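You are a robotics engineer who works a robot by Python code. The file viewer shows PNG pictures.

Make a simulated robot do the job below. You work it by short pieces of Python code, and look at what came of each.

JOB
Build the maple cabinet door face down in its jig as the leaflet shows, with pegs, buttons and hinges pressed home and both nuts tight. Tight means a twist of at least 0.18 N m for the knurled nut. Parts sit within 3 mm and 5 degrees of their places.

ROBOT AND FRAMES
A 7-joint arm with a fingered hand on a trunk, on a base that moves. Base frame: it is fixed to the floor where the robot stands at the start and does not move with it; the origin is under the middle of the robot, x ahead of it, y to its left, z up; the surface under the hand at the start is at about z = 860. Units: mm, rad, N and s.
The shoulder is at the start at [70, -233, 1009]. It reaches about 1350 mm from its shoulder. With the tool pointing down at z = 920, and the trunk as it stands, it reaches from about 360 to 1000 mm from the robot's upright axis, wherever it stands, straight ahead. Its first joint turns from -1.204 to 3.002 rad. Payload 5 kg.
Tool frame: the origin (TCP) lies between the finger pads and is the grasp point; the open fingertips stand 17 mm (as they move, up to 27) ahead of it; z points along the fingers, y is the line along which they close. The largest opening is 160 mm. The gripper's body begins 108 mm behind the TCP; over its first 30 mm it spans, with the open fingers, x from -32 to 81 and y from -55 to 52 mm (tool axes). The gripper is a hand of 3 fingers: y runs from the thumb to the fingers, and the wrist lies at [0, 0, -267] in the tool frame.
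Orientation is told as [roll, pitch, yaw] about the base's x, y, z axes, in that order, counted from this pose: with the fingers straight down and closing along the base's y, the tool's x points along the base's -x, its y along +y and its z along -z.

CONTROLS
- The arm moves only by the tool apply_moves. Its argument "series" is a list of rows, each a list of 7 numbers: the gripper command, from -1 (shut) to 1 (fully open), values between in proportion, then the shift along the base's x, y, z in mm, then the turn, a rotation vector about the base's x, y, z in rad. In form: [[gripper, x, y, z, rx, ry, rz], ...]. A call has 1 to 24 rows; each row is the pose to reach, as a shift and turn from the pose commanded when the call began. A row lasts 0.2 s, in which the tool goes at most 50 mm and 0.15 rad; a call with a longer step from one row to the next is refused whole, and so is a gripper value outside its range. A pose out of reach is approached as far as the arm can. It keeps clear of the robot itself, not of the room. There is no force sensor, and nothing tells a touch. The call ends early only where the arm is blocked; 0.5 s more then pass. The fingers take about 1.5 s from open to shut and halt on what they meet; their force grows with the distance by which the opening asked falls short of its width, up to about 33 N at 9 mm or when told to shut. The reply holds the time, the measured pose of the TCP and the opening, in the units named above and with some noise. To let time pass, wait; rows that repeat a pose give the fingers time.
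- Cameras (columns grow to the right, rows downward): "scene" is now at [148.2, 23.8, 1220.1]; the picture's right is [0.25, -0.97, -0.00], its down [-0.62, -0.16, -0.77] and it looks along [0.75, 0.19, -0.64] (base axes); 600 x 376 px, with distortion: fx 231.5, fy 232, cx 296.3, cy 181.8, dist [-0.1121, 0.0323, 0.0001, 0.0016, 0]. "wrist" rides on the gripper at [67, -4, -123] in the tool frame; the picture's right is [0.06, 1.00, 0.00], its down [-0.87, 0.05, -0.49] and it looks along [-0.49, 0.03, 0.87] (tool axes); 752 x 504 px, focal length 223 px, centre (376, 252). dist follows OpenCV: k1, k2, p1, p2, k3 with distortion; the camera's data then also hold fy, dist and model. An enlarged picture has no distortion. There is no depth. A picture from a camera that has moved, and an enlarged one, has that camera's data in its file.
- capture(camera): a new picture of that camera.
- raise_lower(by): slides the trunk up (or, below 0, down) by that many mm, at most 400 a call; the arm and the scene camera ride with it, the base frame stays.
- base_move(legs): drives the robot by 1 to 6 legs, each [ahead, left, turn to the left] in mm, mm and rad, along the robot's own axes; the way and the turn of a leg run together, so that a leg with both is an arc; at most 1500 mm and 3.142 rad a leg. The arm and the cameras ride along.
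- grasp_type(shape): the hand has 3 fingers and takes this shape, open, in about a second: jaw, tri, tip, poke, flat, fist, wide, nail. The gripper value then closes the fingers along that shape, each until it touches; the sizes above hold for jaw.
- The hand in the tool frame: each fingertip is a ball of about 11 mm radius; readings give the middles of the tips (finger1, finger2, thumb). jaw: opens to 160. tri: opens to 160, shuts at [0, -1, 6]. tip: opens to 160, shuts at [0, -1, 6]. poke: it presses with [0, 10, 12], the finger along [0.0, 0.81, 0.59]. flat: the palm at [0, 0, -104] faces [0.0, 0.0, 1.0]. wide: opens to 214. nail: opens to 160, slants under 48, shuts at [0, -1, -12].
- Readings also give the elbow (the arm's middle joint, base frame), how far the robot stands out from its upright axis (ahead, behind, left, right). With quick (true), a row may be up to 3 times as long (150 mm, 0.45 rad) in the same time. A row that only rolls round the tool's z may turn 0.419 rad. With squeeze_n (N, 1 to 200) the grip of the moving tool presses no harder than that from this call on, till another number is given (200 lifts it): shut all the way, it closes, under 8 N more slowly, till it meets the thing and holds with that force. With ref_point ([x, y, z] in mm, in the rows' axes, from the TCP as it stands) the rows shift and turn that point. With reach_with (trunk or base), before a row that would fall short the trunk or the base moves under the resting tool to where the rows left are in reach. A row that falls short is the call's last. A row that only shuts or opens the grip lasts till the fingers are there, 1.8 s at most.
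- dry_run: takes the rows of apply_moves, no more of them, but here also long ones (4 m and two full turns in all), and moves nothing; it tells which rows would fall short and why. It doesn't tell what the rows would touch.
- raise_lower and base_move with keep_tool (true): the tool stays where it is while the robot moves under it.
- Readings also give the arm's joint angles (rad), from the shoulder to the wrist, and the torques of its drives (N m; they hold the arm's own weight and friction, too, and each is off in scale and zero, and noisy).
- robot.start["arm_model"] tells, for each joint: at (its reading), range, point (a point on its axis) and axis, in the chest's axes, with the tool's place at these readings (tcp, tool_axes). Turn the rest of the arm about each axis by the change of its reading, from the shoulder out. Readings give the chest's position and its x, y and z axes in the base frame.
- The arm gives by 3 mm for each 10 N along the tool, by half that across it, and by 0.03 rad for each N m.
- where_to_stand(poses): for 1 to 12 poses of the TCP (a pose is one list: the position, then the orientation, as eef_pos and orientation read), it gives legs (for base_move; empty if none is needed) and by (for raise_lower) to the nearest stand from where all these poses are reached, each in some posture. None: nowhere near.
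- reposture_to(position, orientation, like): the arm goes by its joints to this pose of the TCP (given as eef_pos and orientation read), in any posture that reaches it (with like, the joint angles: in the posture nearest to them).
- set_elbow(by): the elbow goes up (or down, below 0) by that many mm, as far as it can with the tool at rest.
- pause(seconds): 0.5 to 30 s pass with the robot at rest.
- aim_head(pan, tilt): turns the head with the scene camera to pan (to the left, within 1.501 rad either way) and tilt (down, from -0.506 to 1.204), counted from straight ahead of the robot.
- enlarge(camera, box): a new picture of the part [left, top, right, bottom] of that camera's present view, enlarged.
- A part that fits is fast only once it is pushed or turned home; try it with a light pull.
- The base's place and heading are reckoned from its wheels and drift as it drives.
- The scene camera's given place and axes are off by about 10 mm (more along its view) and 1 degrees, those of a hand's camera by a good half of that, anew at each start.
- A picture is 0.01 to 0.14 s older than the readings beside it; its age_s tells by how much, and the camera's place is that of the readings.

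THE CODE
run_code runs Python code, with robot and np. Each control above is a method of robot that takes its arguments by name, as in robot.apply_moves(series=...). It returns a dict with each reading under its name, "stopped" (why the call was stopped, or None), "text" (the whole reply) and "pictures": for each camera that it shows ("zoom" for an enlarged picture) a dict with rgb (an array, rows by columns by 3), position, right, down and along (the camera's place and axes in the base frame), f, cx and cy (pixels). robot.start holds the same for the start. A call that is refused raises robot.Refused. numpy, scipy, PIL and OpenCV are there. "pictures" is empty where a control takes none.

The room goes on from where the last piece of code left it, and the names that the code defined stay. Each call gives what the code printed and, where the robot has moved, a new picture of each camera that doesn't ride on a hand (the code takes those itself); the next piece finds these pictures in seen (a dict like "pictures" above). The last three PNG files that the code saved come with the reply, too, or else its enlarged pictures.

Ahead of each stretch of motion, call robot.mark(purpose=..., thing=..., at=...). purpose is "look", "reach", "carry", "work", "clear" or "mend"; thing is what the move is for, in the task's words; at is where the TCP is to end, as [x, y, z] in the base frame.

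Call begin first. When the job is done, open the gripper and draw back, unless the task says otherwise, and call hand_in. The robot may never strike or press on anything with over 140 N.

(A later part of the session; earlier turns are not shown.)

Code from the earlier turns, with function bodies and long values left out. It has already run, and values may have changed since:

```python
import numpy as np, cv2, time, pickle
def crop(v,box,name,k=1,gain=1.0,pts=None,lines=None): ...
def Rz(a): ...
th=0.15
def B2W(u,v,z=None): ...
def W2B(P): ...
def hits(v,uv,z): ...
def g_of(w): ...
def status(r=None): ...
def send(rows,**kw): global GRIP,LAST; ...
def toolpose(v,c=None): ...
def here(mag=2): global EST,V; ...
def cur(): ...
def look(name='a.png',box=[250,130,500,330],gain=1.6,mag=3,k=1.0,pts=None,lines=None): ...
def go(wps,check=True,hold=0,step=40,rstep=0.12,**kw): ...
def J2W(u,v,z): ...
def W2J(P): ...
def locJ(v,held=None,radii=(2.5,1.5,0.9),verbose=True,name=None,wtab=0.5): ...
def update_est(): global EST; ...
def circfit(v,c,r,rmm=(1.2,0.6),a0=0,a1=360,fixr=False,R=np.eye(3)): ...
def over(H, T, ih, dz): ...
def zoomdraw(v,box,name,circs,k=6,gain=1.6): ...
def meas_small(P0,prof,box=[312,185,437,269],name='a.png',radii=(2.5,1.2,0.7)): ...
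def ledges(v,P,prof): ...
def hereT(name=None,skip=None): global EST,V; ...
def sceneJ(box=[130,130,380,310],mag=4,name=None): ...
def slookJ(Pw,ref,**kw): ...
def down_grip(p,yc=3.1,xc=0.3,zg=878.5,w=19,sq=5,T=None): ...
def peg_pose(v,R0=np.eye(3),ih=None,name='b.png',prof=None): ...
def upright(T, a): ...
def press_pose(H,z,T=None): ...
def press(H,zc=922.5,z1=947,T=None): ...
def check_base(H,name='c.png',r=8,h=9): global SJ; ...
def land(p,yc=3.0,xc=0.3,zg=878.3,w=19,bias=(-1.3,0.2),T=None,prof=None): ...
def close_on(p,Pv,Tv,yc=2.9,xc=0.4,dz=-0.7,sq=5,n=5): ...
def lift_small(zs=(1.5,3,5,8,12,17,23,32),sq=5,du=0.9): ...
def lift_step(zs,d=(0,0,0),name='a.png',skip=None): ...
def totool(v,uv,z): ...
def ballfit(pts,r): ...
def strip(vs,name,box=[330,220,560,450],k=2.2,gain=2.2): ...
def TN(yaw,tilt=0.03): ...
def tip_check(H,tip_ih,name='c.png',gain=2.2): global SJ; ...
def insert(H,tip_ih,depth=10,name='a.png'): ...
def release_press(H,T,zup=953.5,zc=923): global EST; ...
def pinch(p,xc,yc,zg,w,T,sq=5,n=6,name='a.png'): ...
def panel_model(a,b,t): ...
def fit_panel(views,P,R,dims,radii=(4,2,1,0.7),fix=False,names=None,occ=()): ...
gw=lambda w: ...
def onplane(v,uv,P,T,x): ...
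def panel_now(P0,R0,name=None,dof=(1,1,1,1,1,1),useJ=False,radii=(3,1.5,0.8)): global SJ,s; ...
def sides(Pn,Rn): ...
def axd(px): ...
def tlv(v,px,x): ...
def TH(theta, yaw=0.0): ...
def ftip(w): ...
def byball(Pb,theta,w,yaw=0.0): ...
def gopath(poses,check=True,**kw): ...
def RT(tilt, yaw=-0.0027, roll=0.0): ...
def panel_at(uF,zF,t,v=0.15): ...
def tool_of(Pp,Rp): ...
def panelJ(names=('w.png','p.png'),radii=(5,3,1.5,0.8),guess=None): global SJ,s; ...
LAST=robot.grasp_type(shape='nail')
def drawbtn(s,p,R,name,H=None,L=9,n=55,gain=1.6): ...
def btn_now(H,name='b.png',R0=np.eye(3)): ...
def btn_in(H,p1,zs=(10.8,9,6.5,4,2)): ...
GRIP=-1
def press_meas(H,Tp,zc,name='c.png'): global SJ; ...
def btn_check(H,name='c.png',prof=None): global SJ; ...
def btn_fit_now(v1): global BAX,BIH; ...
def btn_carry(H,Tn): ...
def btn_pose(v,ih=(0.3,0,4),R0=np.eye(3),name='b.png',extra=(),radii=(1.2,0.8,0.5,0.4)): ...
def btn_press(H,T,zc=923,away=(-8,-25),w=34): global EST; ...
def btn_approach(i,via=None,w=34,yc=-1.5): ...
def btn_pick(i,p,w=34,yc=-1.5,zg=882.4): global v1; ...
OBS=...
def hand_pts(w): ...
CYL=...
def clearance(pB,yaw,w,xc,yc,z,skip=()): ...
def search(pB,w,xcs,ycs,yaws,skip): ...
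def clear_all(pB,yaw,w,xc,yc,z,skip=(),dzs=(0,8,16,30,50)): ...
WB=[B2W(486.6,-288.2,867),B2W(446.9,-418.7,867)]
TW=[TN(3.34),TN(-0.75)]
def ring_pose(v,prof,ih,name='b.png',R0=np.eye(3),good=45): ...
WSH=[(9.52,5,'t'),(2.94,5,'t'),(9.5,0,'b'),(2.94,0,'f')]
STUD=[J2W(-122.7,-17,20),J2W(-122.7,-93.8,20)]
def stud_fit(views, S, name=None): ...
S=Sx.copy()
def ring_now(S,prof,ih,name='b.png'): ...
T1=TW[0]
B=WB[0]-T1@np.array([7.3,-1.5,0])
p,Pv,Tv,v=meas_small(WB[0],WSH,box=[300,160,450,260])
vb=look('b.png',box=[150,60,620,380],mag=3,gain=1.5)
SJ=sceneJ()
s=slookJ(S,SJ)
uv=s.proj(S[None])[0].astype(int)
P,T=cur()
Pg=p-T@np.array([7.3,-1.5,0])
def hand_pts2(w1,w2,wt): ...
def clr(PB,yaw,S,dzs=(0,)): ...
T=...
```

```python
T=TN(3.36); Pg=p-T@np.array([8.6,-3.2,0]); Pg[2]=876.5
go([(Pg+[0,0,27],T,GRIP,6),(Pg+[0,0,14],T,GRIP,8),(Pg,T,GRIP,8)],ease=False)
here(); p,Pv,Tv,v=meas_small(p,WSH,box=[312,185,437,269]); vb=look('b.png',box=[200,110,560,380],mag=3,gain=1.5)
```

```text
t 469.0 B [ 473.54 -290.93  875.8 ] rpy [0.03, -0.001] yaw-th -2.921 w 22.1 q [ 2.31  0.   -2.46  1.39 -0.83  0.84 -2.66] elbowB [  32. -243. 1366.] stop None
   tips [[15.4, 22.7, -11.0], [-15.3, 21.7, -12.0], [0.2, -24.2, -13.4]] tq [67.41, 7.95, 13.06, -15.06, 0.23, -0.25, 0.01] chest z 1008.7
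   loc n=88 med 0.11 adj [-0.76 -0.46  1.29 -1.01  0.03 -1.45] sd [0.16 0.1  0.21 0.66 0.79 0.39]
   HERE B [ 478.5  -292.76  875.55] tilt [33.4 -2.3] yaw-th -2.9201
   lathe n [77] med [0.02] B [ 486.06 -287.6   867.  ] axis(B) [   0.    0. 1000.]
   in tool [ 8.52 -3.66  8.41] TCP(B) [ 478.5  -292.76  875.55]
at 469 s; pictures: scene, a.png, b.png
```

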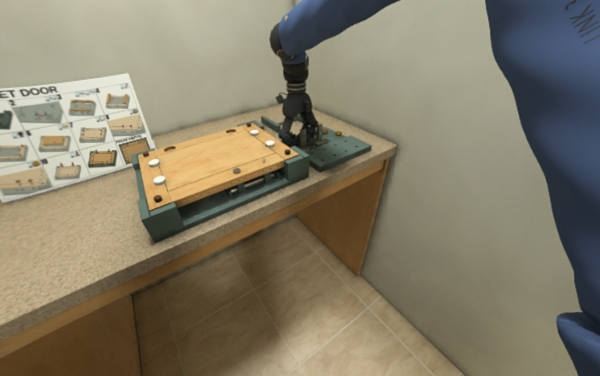

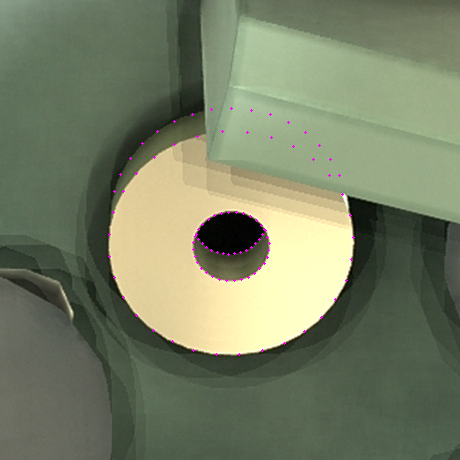

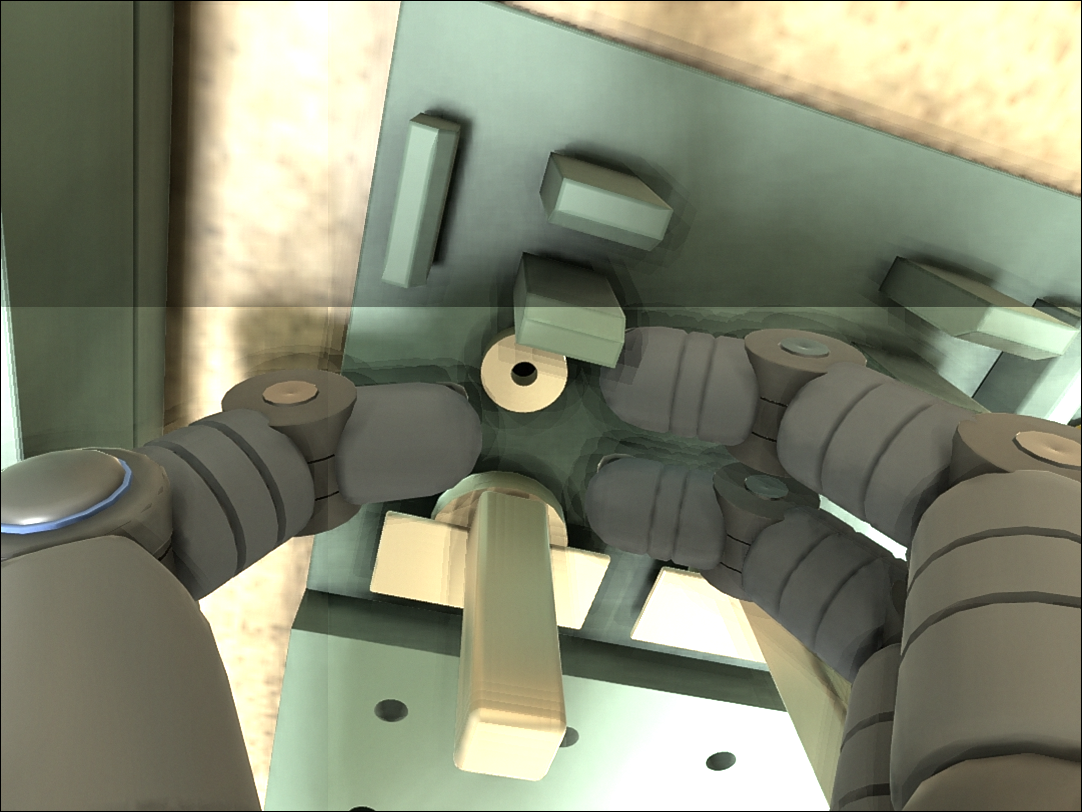

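```python
P,T=cur(); ex=T[:,0]*[1,1,0]; ey=T[:,1]*[1,1,0]; A=P.copy(); A[2]=867.0
gopath([(A+[0,0,4],T,GRIP),(A+[0,0,0.5]+ex*0.5,T,GRIP),(A+ex*1.2+ey*2.5,T,GRIP),(A+ex*1.5+ey*5.5,T,GRIP),(A+ex*1.5+ey*8.3,T,GRIP)],check=False)
here(); P,T=cur(); g=P+T@[7.3,-6.5,0]; g[2]=867
p,Pv,Tv,v=meas_small(g,WSH,box=[312,185,437,269]); vb=look('b.png',box=[200,110,560,380],mag=3,gain=1.5)
```

```text
rows 5 max step 4.6 rot 0.000
t 470.4 B [ 477.85 -297.85  869.4 ] rpy [0.035, 0.0] yaw-th -2.921 w 21.6 q [ 2.3  -0.   -2.47  1.38 -0.83  0.84 -2.66] elbowB [  29. -240. 1360.] stop None
   tips [[14.9, 20.2, -11.8], [-15.3, 21.7, -12.0], [0.2, -24.2, -13.4]] tq [65.99, 8.67, 9.72, -15.13, -0.05, -0.74, 0.1] chest z 1008.7
   loc n=84 med 0.11 adj [-0.05 -0.6   1.39 -1.73 -1.11  0.43] sd [0.14 0.08 0.13 0.43 0.52 0.38]
   HERE B [ 481.75 -298.89  868.87] tilt [37.3 -0.6] yaw-th -2.9192
   lathe n [71] med [0.02] B [ 487.23 -290.82  867.  ] axis(B) [   0.    0. 1000.]
   in tool [ 7.13 -6.73  1.62] TCP(B) [ 481.75 -298.89  868.87]
at 470 s; pictures: scene, a.png, b.png
```

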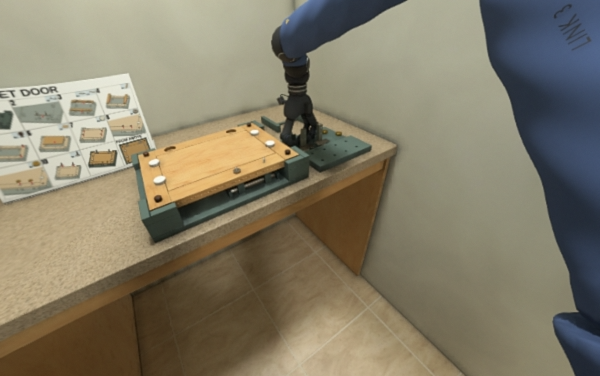

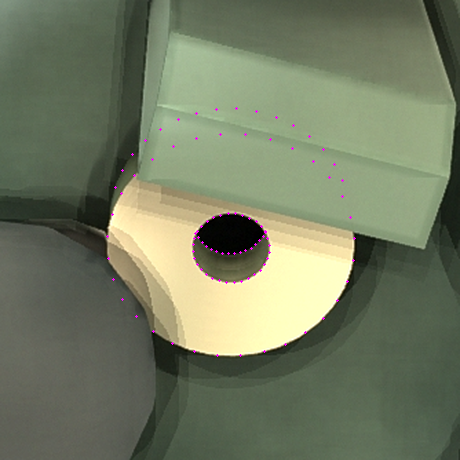

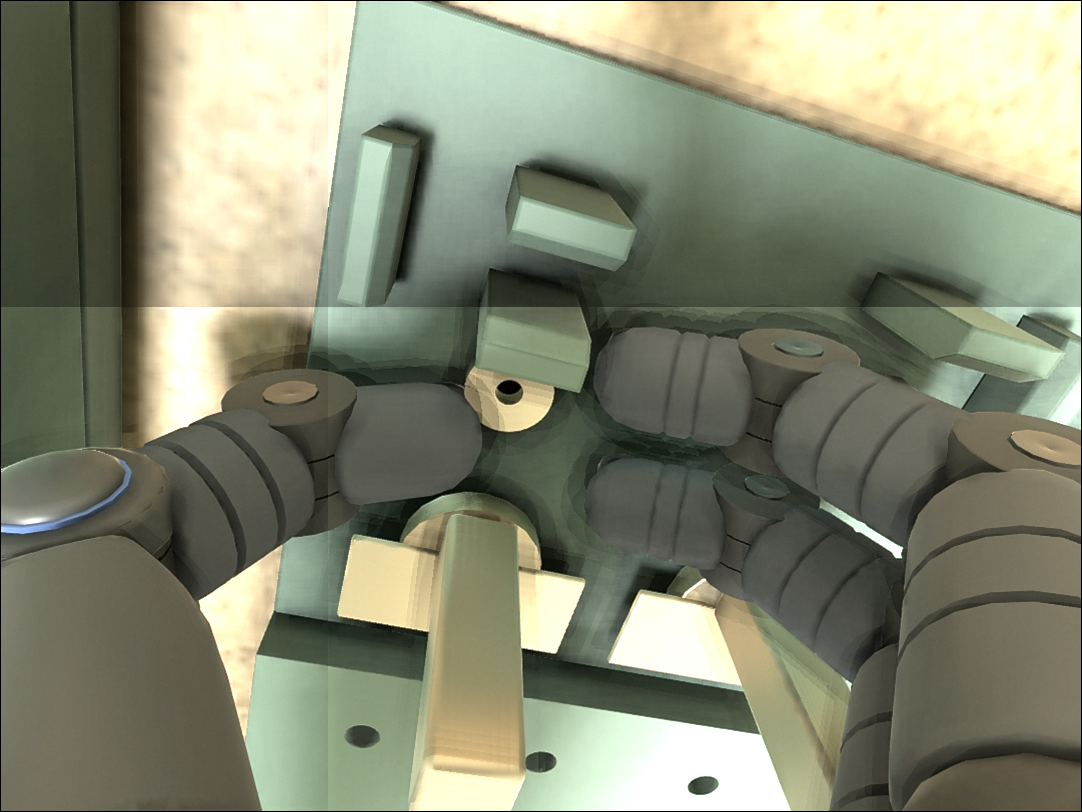

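```python
send([[-1,0,0,-z,0,0,0] for z in (0.7,1.4,1.5,1.4,1.5,1.4,1.5)],squeeze_n=5); status()
here(); P,T=cur(); g=P+T@[7.3,-1,0]; g[2]=867
p,Pv,Tv,v=meas_small(g,WSH,box=[312,185,437,269],radii=(3,2,1.2,0.7)); vb=look('b.png',box=[280,170,480,310],mag=5,gain=1.5)
```

```text
t 472.7 B [ 476.47 -298.96  867.3 ] rpy [0.031, 0.0] yaw-th -2.923 w 6.2 q [ 2.29  0.   -2.47  1.37 -0.83  0.84 -2.66] elbowB [  33. -242. 1358.] stop None
   tips [[14.1, 14.8, -12.1], [-15.2, 9.4, -11.7], [-0.1, -18.1, -13.0]] tq [62.96, 6.36, 10.57, -14.4, 0.31, -0.37, 0.0] chest z 1008.7
   loc n=85 med 0.09 adj [ 1.39 -0.04  1.04 -0.18 -0.54 -0.63] sd [0.15 0.09 0.19 0.63 0.79 0.39]
   HERE B [ 481.81 -299.95  867.56] tilt [33.  -0.4] yaw-th -2.9204
   lathe n [53] med [0.04] B [ 489.53 -297.23  867.  ] axis(B) [   0.    0. 1000.]
   in tool [ 8.13 -0.98  0.53] TCP(B) [ 481.81 -299.95  867.56]
at 473 s; pictures: scene, a.png, b.png
```

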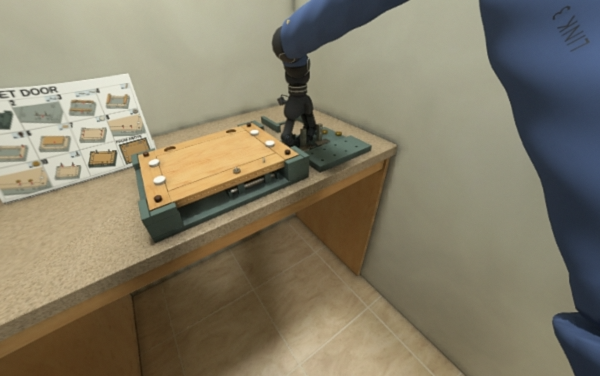

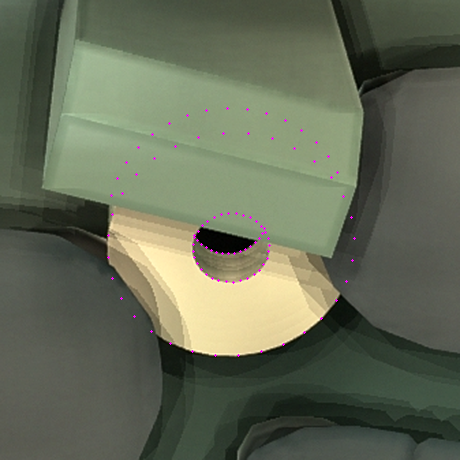

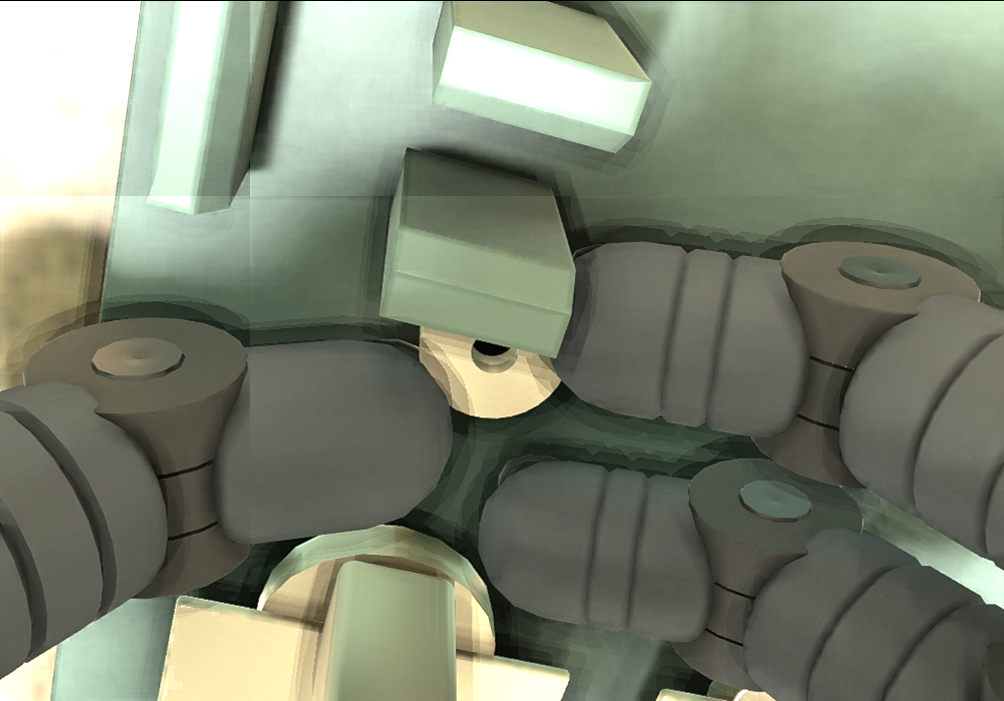

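```python
robot.mark(purpose='carry',thing='washer',at=list(map(float,cur()[0]+[0,0,36])))
send([[-1,0,0,z,0,0,0] for z in (2,5,11,18,27,36)]); status()
here(); v1=look('a.png',box=[312,195,437,279],mag=6,gain=1.3,k=1.3); p1,R1=ring_pose(v1,WSH,(8,-1,0.5),name=None); Pv,Tv=toolpose(v1); WIH=Tv.T@(p1-Pv); WAX=Tv.T@R1[:,2]
```

```text
t 474.4 B [ 477.44 -299.92  903.7 ] rpy [0.033, 0.0] yaw-th -2.923 w 5.9 q [ 2.32 -0.01 -2.46  1.35 -0.87  0.88 -2.7 ] elbowB [  27. -236. 1370.] stop None
   tips [[14.9, 14.3, -11.3], [-15.2, 9.4, -11.7], [-0.6, -16.9, -12.9]] tq [65.81, 7.68, 11.04, -16.04, 0.13, -0.16, -0.03] chest z 1009.3
   loc n=158 med 0.22 adj [-0.26 -0.8   0.19  0.51  0.65 -0.04] sd [0.15 0.11 0.19 0.58 0.56 0.36]
   HERE B [ 482.58 -299.81  903.07] tilt [34.6 -1.1] yaw-th -2.9208
   lathe n [84] med [0.01] B [ 490.35 -297.29  902.14] axis(B) [ 34. -20. 999.]
   score 79 base in tool [ 8.14 -0.79  0.89] axis in tool [0.027, 0.062, -0.998]
at 474 s; pictures: scene, a.png
```

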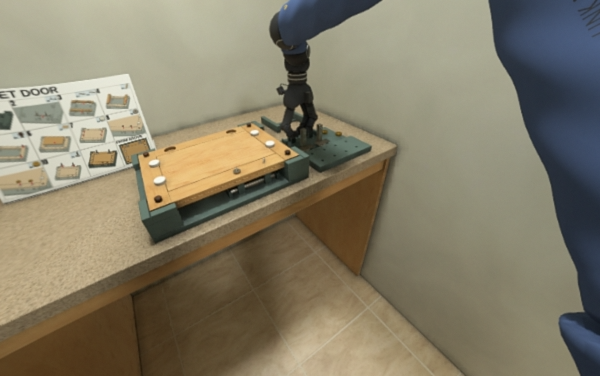

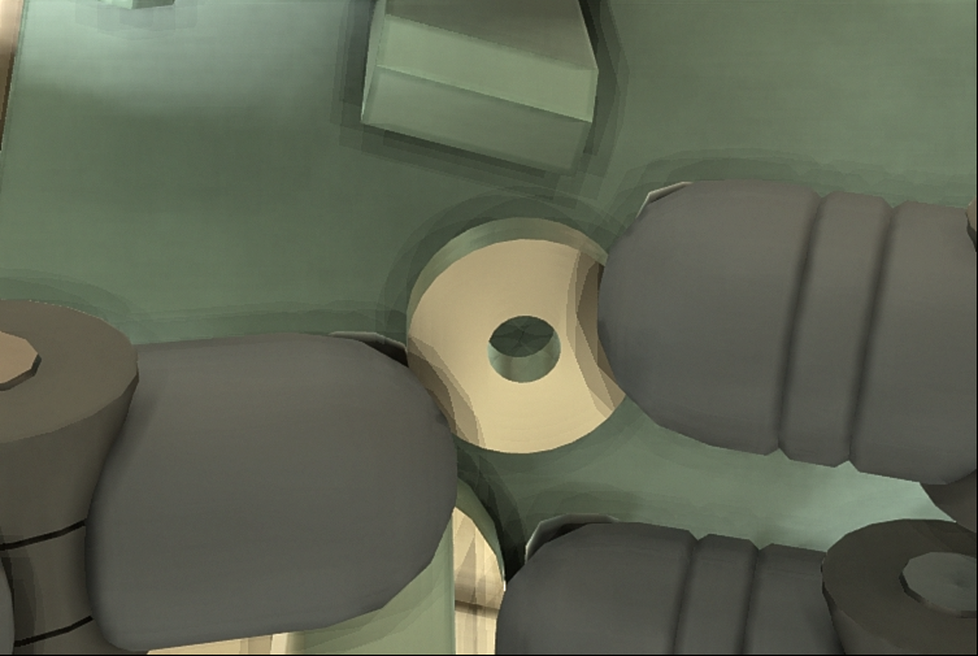

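```python
S1=S.copy(); S=STUD[1]; P,T=cur(); Tw=upright(TN(3.05),WAX)
robot.mark(purpose='carry',thing='washer',at=list(map(float,over(S,Tw,WIH,0))))
go([(P+[0,0,45],T,-1,22),(P+[0,0,70]+B2W(-6,16,0),T,-1,22),(over(S,Tw,WIH,44)+B2W(12,-22,0),Tw,-1),(over(S,Tw,WIH,42),Tw,-1,22)],step=40,rstep=0.14)
here(); locJ(V); update_est(); v1=look(None,box=[312,175,437,265],mag=6)
p1,R1=ring_pose(v1,WSH,WIH); SJ=sceneJ(); s=slookJ(S,SJ)
Sx,h=stud_fit([v1,s],S,'c.png'); print('washer - stud',W2J(p1)-W2J(Sx))
```

```text
t 477.2 B [336.56 -91.12 974.  ] rpy [0.059, 0.032] yaw-th -3.237 w 4.9 q [ 2.51  0.12 -2.09  1.83 -1.    0.75 -2.03] elbowB [ -78. -231. 1453.] stop None
   tips [[14.9, 14.3, -11.3], [-14.8, 7.8, -11.7], [-0.6, -16.9, -12.9]] tq [49.77, 8.76, 16.01, -13.51, 0.24, -0.19, -0.07] chest z 1009.3
   loc n=50 med 0.13 adj [-0.13  0.18 -0.76 -0.47  0.31  0.17] sd [0.59 0.35 0.78 1.07 1.52 0.79]
   HERE B [340.55 -93.   975.02] tilt [61.6 30.8] yaw-th -3.2352
   locJ wrist n 252 med 0.17 table 50 0.15 adj [ 0.63 -0.67 -1.05 -0.18  0.8  -1.38] sd [0.16 0.07 0.07 0.15 0.81 0.18]
   HERE(J) [-131.64  -95.9    61.75] tilt [61.3 30.3] yaw-J -3.2340
   lathe n [79] med [0.03] B [349.15 -93.67 973.16] axis(B) [  13.   28. 1000.]
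   score 71 base in tool [ 7.95 -1.    1.77] axis in tool [0.041, 0.032, -0.999]
   locJ scene n 762 med 0.19 table 243 0.08 adj [ 1.13 -0.88  0.27  0.34  0.52  0.03] sd [0.11 0.17 0.12 0.12 0.12 0.19]
stud [-122.43  -93.98   20.  ] dome centre h 12.6 [19, 21]
washer - stud [-1.16 -1.77 40.16]
at 477 s; pictures: scene, b.png, c.png
```

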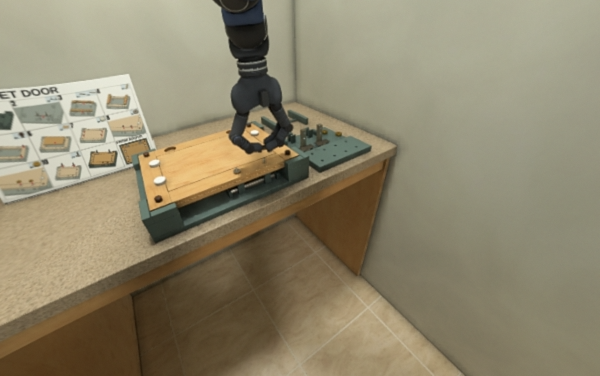

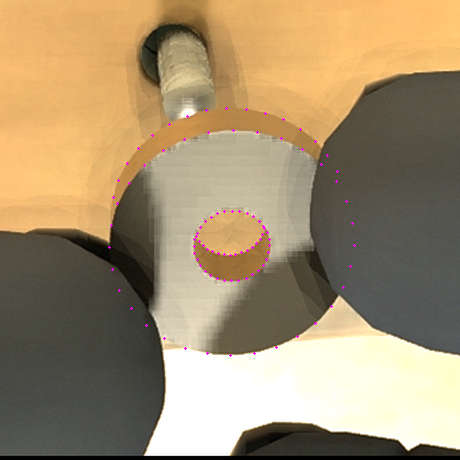

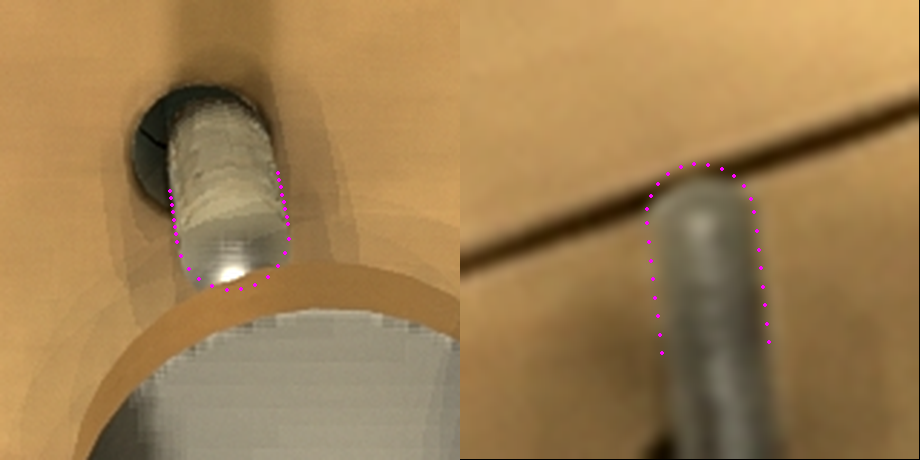

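```python
c,r,n=circfit(v1,S,3.15,rmm=(0.6,0.4),fixr=True); print('rail hole',W2J(c),n)
S=J2W((W2J(c)[0]-122.55)/2,-93.95,20); P,T=cur(); WIH=(WIH+2*T.T@(p1-P))/3; WAX=(WAX+T.T@R1[:,2])/2; Tw=upright(T,WAX)
go([(over(S,Tw,WIH,28),Tw,-1,14),(over(S,Tw,WIH,17.5),Tw,-1,7)])
p1,R1=ring_now(S,WSH,WIH)
def side_look(S,p1,R1,rr,hh,name='c.png'):
    global SJ
    SJ=sceneJ(); s=slookJ(S,SJ); uv=s.proj(S[None])[0].astype(int)
    zoomdraw(s,[uv[0]-50,uv[1]-80,uv[0]+50,uv[1]+15],name,[(S+[0,0,12],2.5,(255,0,0)),(p1,rr,(0,255,255)),(p1+R1[:,2]*hh,rr,(0,0,255))],k=8); return s
side_look(S,p1,R1,9.5,5);
```

```text
rail hole [-122.76  -93.62   20.  ] 29
t 478.4 B [337.63 -90.77 952.6 ] rpy [0.044, 0.036] yaw-th -3.236 w 4.9 q [ 2.48  0.13 -2.08  1.85 -0.99  0.71 -2.01] elbowB [ -68. -244. 1442.] stop None
   tips [[14.9, 14.3, -11.3], [-14.8, 7.8, -11.7], [-0.6, -16.9, -12.9]] tq [51.24, 8.48, 16.82, -13.46, 0.25, -0.39, 0.05] chest z 1009.3
   loc n=34 med 0.23 adj [ 0.15 -1.95  0.11 -1.    4.22 -0.2 ] sd [0.72 0.45 0.88 1.26 2.3  1.06]
   HERE B [341.94 -91.53 951.63] tilt [46.1 32.5] yaw-th -3.2348
   locJ wrist n 217 med 0.08 table 34 0.19 adj [-0.1  -2.36  0.46 -0.58  0.24 -1.95] sd [0.14 0.09 0.08 0.22 0.87 0.2 ]
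   HERE(J) [-130.6   -93.92   38.71] tilt [45.9 36.5] yaw-J -3.2339
   lathe n [78] med [0.02] B [350.31 -91.64 950.39] axis(B) [   1.   10. 1000.]
   score 74 base in tool [ 8.05 -1.02  1.58] axis in tool [0.037, 0.036, -0.999]
   base - stud (jig axes) [ 0.22  0.23 17.39] by ih [ 0.17  0.15 17.49]
   locJ scene n 735 med 0.21 table 240 0.07 adj [ 0.98 -0.91  0.26  0.34  0.5   0.07] sd [0.12 0.17 0.12 0.12 0.12 0.19]
at 478 s; pictures: scene, b.png, c.png
```

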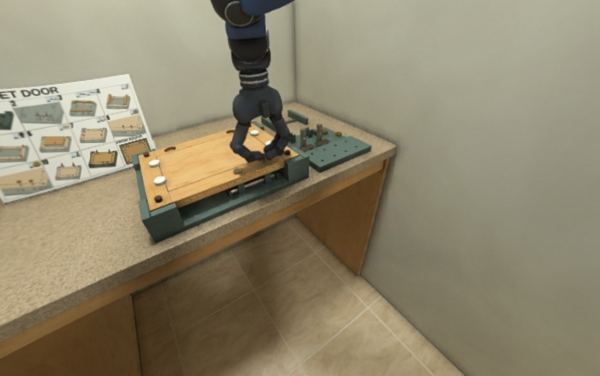

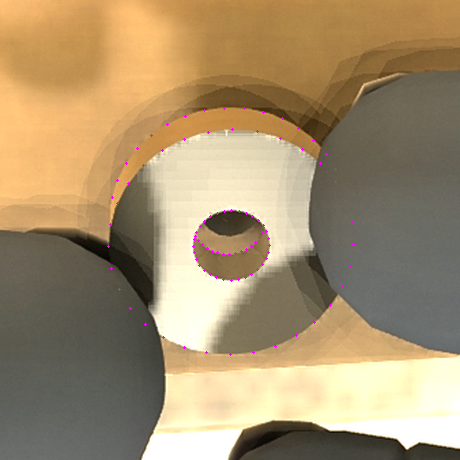

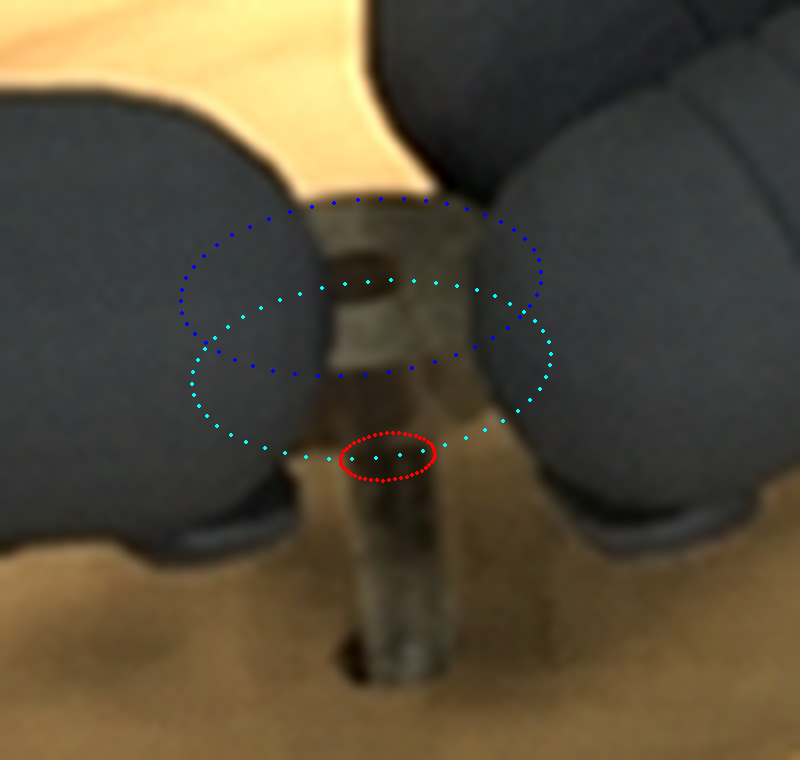

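```python
P,T=cur(); ih=T.T@(p1-P)
gopath([(over(S,T,ih,z),T,-1) for z in (14.5,12,9,5.5,2.5,1.0)],check=False)
p1,R1=ring_now(S,WSH,ih); S2=S.copy()
for nm,pB,skip in [('nut2',(453.5,-460.8,867),('nut2',)),('nut1 (alone)',(498,-432.4,867),('nut1','nut2'))]:
    print(nm,[(round(float(y),1),min(clearance(pB,y,w,0,0,867,skip)[0] for w in (35,14))) for y in np.arange(1.8,3.4,0.1)])
```

```text
rows 6 max step 3.5 rot 0.000
t 480.0 B [337.16 -89.19 936.3 ] rpy [0.045, 0.037] yaw-th -3.237 w 4.9 q [ 2.47  0.13 -2.09  1.86 -0.97  0.69 -1.99] elbowB [ -64. -246. 1437.] stop None
   tips [[14.9, 14.3, -11.3], [-14.8, 7.8, -11.7], [-0.6, -16.9, -12.9]] tq [49.66, 7.94, 17.39, -13.06, 0.32, -0.3, -0.03] chest z 1009.5
   loc n=28 med 0.25 adj [-1.08 -2.29 -0.94 -2.7   1.03  0.36] sd [0.58 0.31 0.52 0.98 2.1  1.04]
   HERE B [340.68 -91.87 933.84] tilt [48.2 36.4] yaw-th -3.2342
   locJ wrist n 189 med 0.13 table 28 0.20 adj [ 0.12 -1.8  -0.11 -1.4   2.79 -1.72] sd [0.13 0.09 0.09 0.24 0.87 0.24]
   HERE(J) [-131.03  -93.32   21.77] tilt [46.8 34.7] yaw-J -3.2336
   lathe n [66] med [0.02] B [350.   -91.27 933.63] axis(B) [   6.   -1. 1000.]
   score 59 base in tool [ 8.2  -0.8   1.39] axis in tool [0.041, 0.047, -0.998]
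   base - stud (jig axes) [-0.09  0.6   0.63] by ih [-0.21  0.83  0.43]
nut2 [(1.8, (-4.6, 'block')), (1.9, (-5.4, 'nut1')), (2.0, (-6.4, 'nut1')), (2.1, (-7.0, 'nut1')), (2.2, (-6.9, 'nut1')), (2.3, (-6.2, 'nut1')), (2.4, (-5.1, 'nut1')), (2.5, (-2.7, 'nut1')), (2.6, (0.6, 'nut1')), (2.7, (3.5, 'nut1')), (2.8, (7.0, 'nut1')), (2.9, (9.1, 'post2')), (3.0, (6.5, 'post2')), (3.1, (5.2, 'post2')), (3.2, (5.3, 'post2')), (3.3, (6.1, 'post2'))]
nut1 (alone) [(1.8, (7.2, 'stop2')), (1.9, (2.8, 'stop2')), (2.0, (-1.5, 'stop2')), (2.1, (-5.8, 'stop2')), (2.2, (-9.4, 'stop2')), (2.3, (-10.9, 'stop2')), (2.4, (-11.3, 'stop2')), (2.5, (-11.3, 'stop2')), (2.6, (-11.3, 'stop2')), (2.7, (-11.3, 'stop2')), (2.8, (-11.3, 'stop2')), (2.9, (-11.3, 'stop2')), (3.0, (-11.6, 'fork2')), (3.1, (-8.8, 'fork2')), (3.2, (-6.0, 'fork2')), (3.3, (-1.8, 'stop2'))]
at 480 s; pictures: scene, b.png
```

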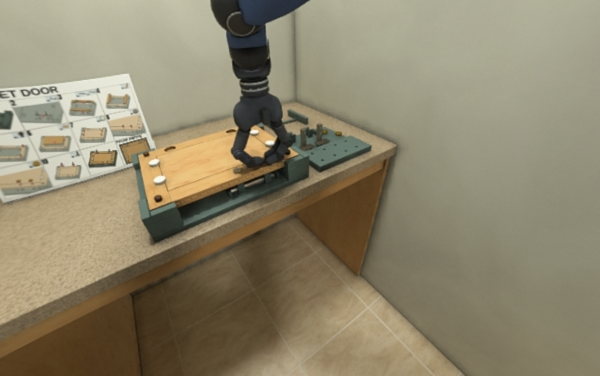

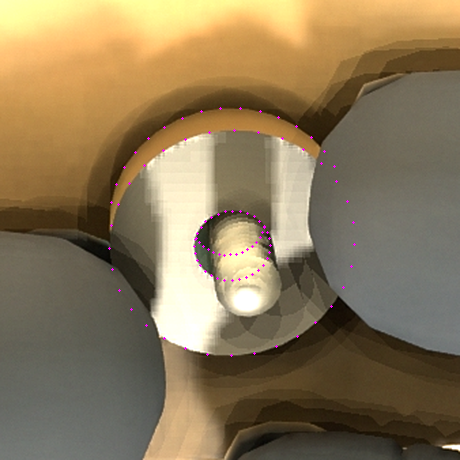

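```python
P,T=cur()
robot.mark(purpose='clear',thing='washer',at=list(map(float,P+[0,0,32])))
send([[g_of(24),0,0,0,0,0,0]],squeeze_n=200); EST=(LAST['clock'],P,T,None)
NB=[B2W(498,-432.4,867),B2W(453.5,-460.8,867)]; T1=TN(2.88); B=NB[1].copy()
robot.mark(purpose='reach',thing='knurled nut',at=list(map(float,B)))
go([(P+[0,0,22],T,g_of(24),14),(P+B2W(6,-18,36),T,g_of(30),22),(B+B2W(-10,30,102),T1,g_of(35)),(B+[0,0,80],T1,g_of(35),28),(B+[0,0,26],T1,g_of(35),20)],step=46,rstep=0.14)
here(); v=look('a.png',box=[305,175,445,269],mag=6,gain=1.2,k=1.3); vb=look('b.png',box=[150,60,620,380],mag=3,gain=1.5)
SJ=sceneJ(); s=slookJ((S1+S2)/2,SJ,size=(70,40)); crop(s,[0,0,s.img.shape[1],s.img.shape[0]],'c.png',2.5,1.3)
```

```text
t 484.8 B [ 447.85 -459.59  893.3 ] rpy [0.034, 0.0] yaw-th 2.884 w 34.7 q [ 2.21  0.11 -2.48  1.14 -1.1   0.87 -2.61] elbowB [  17. -309. 1318.] stop None
   tips [[15.6, 27.9, -10.9], [-14.8, 27.8, -10.4], [0.3, -30.4, -12.6]] tq [73.4, 1.88, 13.35, -14.36, 0.29, -0.18, -0.02] chest z 1010.4
   loc n=102 med 0.13 adj [ 0.39 -0.73  0.63  0.68  1.02 -0.03] sd [0.12 0.18 0.06 0.79 0.65 0.36]
   HERE B [ 452.51 -460.35  892.85] tilt [34.6 -0.1] yaw-th 2.8857
   locJ scene n 811 med 0.16 table 196 0.09 adj [ 1.12 -1.01  0.33  0.36  0.57  0.1 ] sd [0.12 0.16 0.11 0.13 0.11 0.19]
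at 485 s; pictures: scene, a.png, b.png, c.png
```

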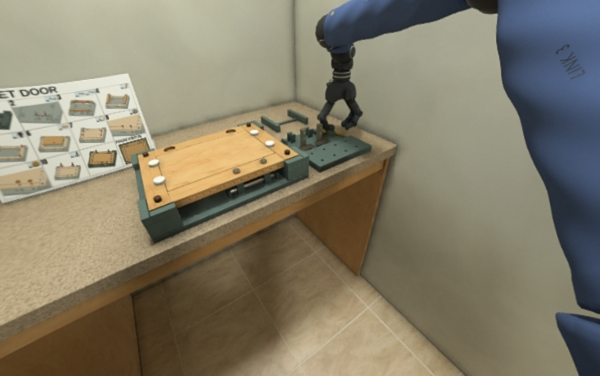

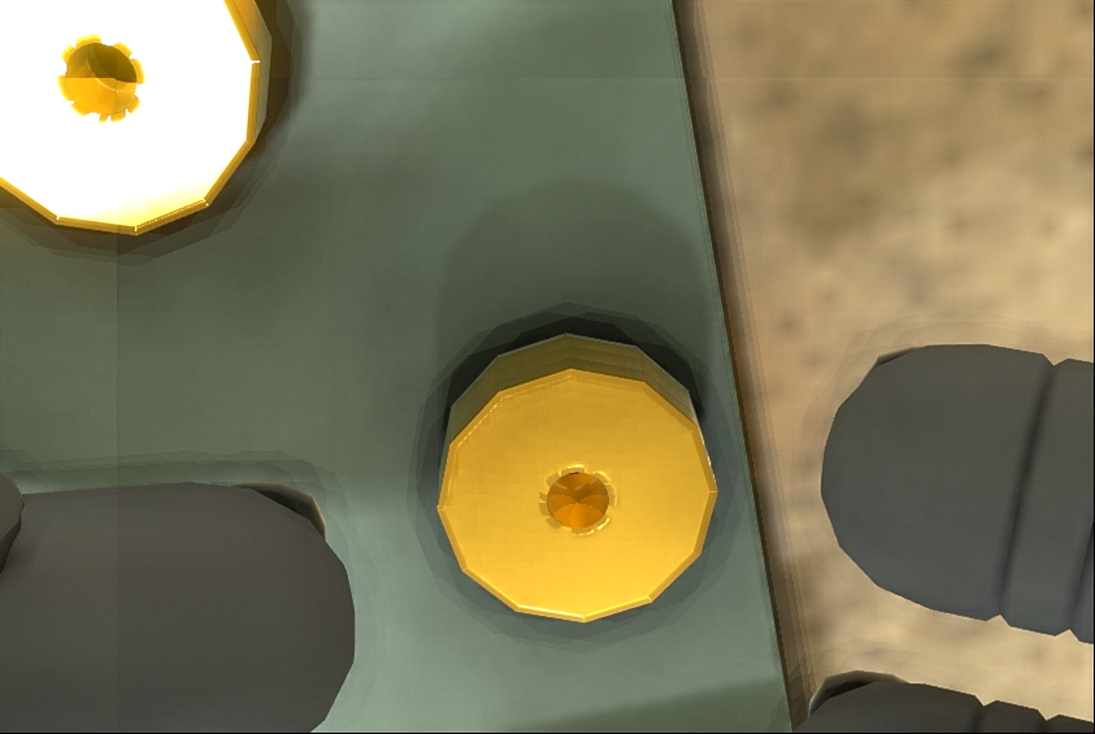

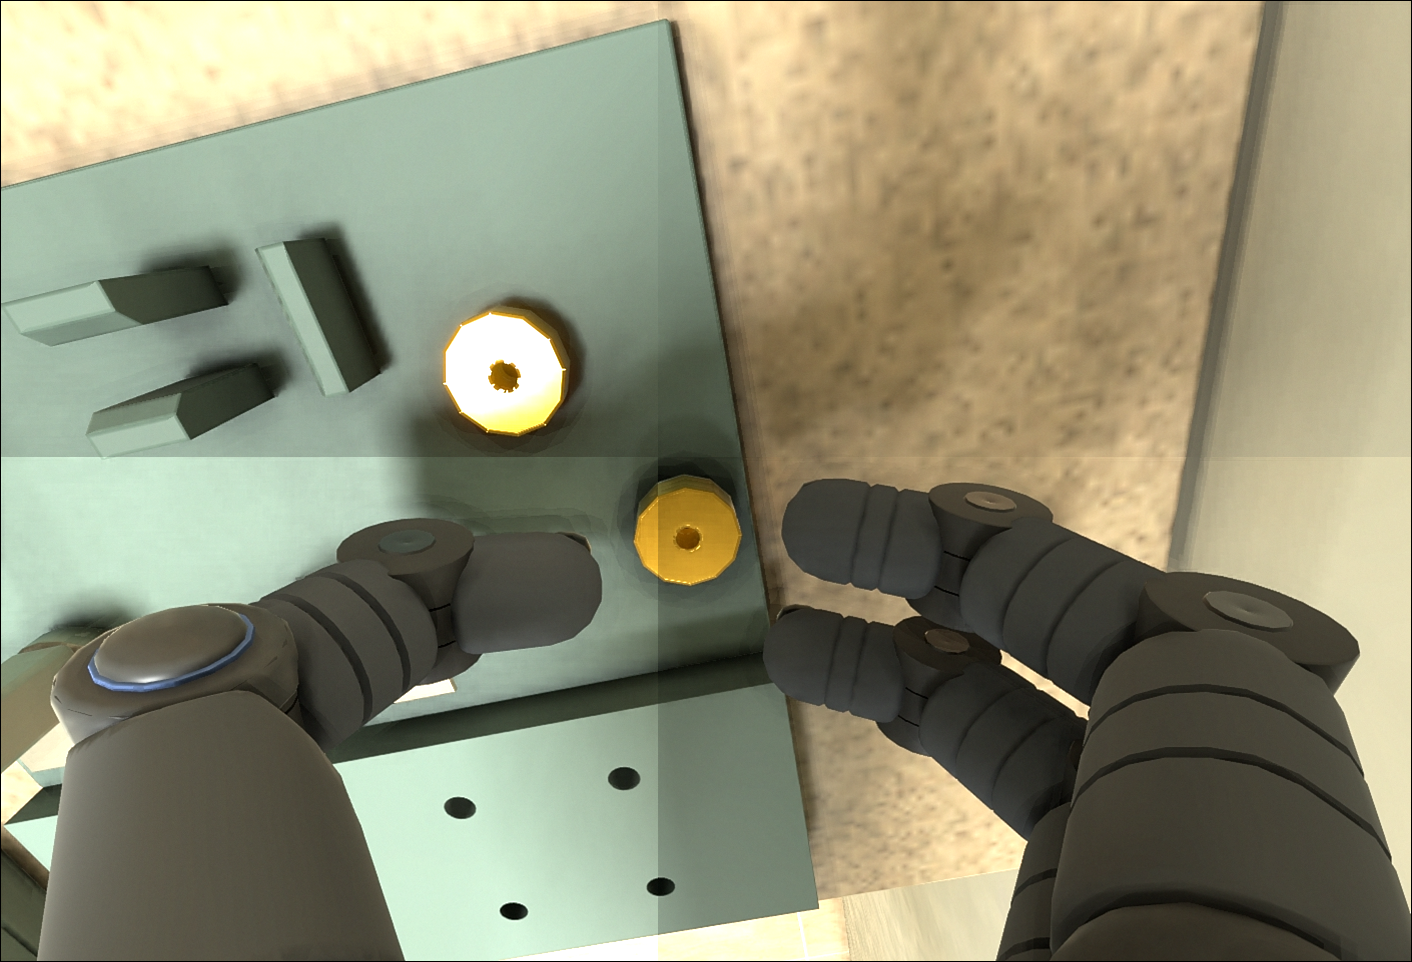

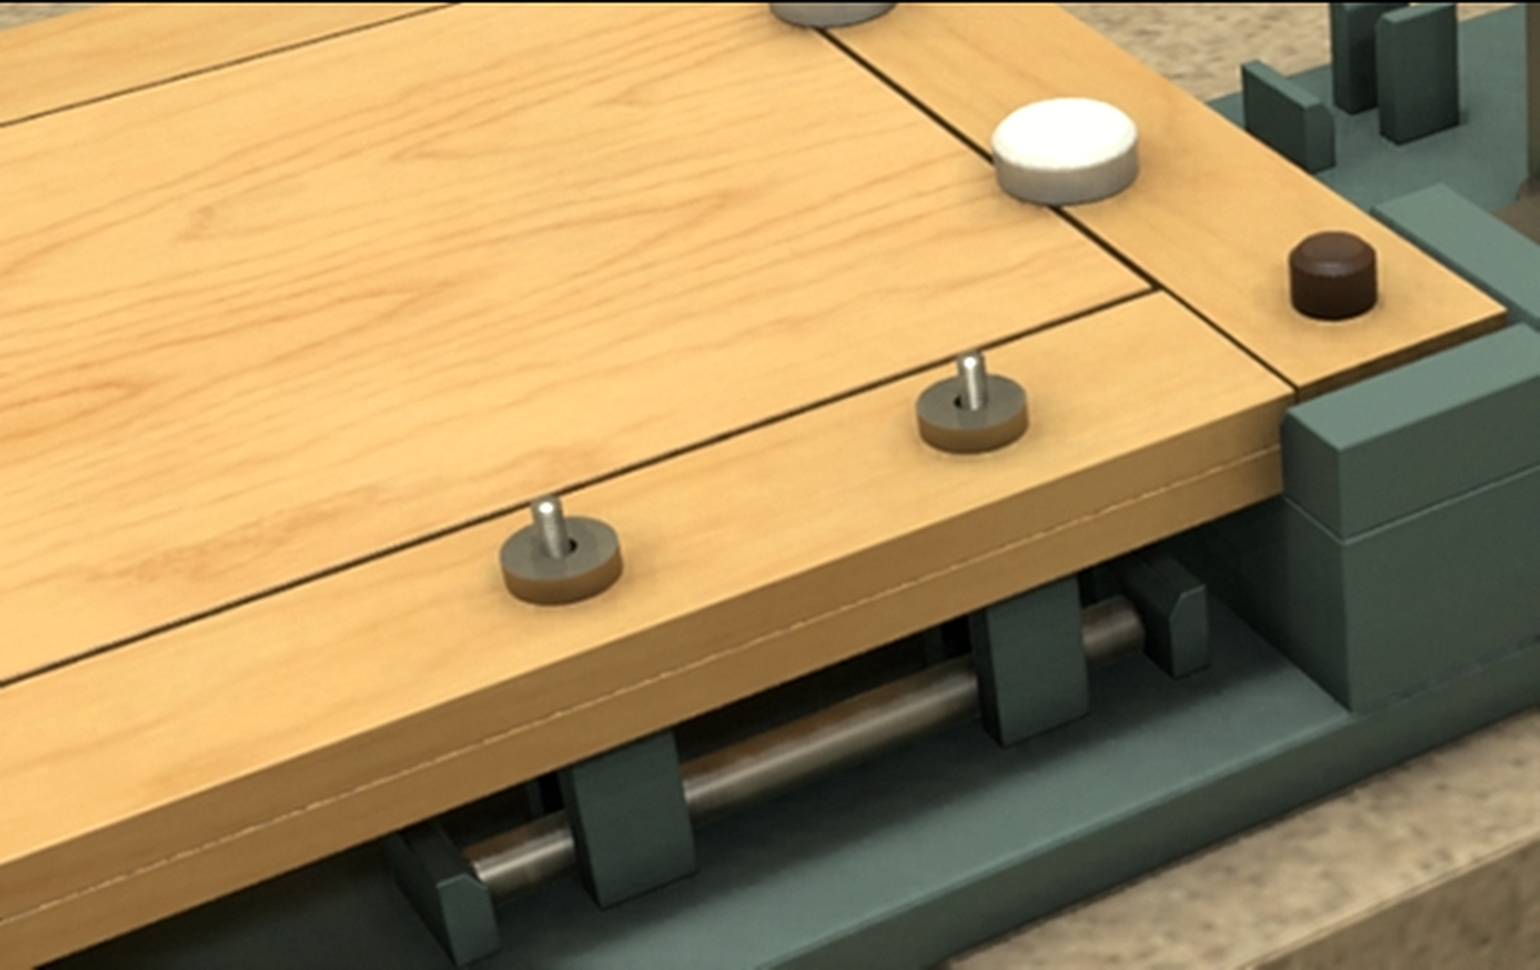

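```python
tv=np.array([(571,369),(644,379),(697,425),(717,491),(703,556),(651,602),(583,622),(516,611),(463,571),(439,507),(452,444),(499,392)],float)/1.3-0.1
bv=np.array([(568,334),(637,346),(499,355)],float)/1.3-0.1
for zb in (867,868.5):
  Xb=hits(v,bv,zb)
  for zt in (876,877,878,879):
    X=hits(v,tv,zt); c=X.mean(0); print(zb,zt,W2B(c),'R %.2f'%np.linalg.norm(X-c,axis=1).mean(),'bottom R',np.linalg.norm(Xb[:,:2]-c[:2],axis=1).round(2))
s=slookJ(NB[0],SJ); uv=s.proj(NB[0][None])[0].astype(int); crop(s,[uv[0]-50,uv[1]-45,uv[0]+50,uv[1]+25],'c.png',9,1.4)
```

```text
867 876 [ 451.09 -460.89  876.  ] R 13.26 bottom R [13.18 13.3  13.27]
867 877 [ 451.57 -460.94  877.  ] R 13.17 bottom R [12.7  12.9  12.84]
867 878 [ 452.05 -460.99  878.  ] R 13.08 bottom R [12.22 12.5  12.41]
867 879 [ 452.54 -461.03  879.  ] R 12.99 bottom R [11.73 12.11 11.99]
868.5 876 [ 451.09 -460.89  876.  ] R 13.26 bottom R [13.74 13.75 13.75]
868.5 877 [ 451.57 -460.94  877.  ] R 13.17 bottom R [13.26 13.34 13.32]
868.5 878 [ 452.05 -460.99  878.  ] R 13.08 bottom R [12.77 12.93 12.89]
868.5 879 [ 452.54 -461.03  879.  ] R 12.99 bottom R [12.29 12.53 12.46]
at 485 s; pictures: c.png
```

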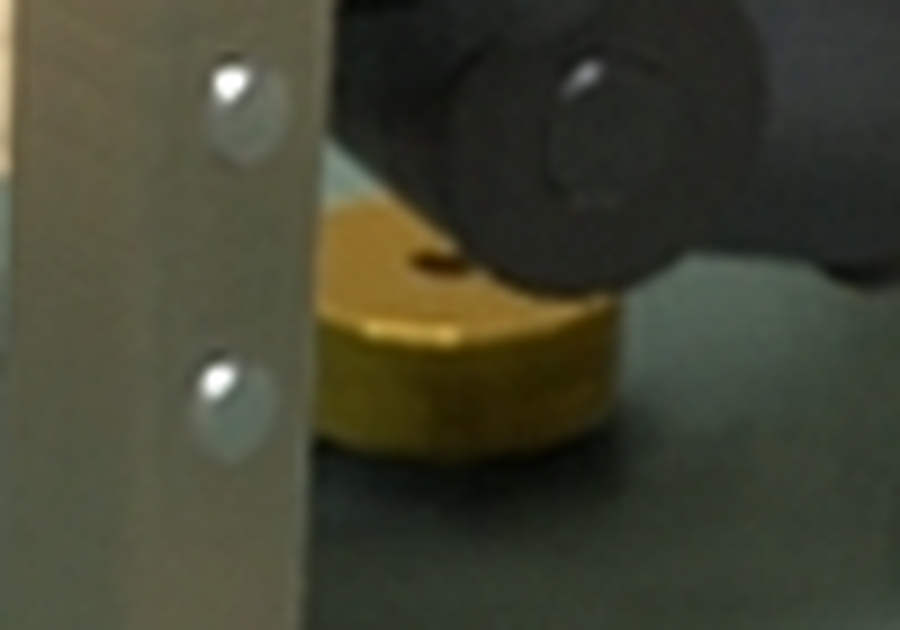

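```python
def rayof(v,px): d_=np.array([(px[0]-v.cx)/v.f,(px[1]-v.cy)/v.f,1])@v.R; return v.pos,d_/np.linalg.norm(d_)
def tri2(rs):
    A=sum(np.eye(3)-np.outer(d_,d_) for o,d_ in rs); b=sum((np.eye(3)-np.outer(d_,d_))@o for o,d_ in rs); X=np.linalg.solve(A,b); return X,[round(float(np.linalg.norm(np.cross(X-o,d_))),2) for o,d_ in rs]
X,e=tri2([rayof(vb,(504,373)),rayof(s,(uv[0]-50+444/9-0.5,uv[1]-45+262/9-0.5))]); print(W2B(X),e)
NB[0]=X*[1,1,0]+[0,0,867]
s=slookJ(NB[0],SJ,size=(100,62)); 
for h in (0,):
    uv=s.proj(NB[0][None])[0].astype(int); zoomdraw(s,[uv[0]-50,uv[1]-45,uv[0]+50,uv[1]+25],'c.png',[(NB[0],13,(255,0,0)),(NB[0]+[0,0,2],13,(0,255,255)),(NB[0]+[0,0,11],13,(0,0,255))],k=9,gain=2.2)
```

```text
[ 498.72 -430.94  879.  ] [0.03, 0.03]
at 485 s; pictures: c.png
```

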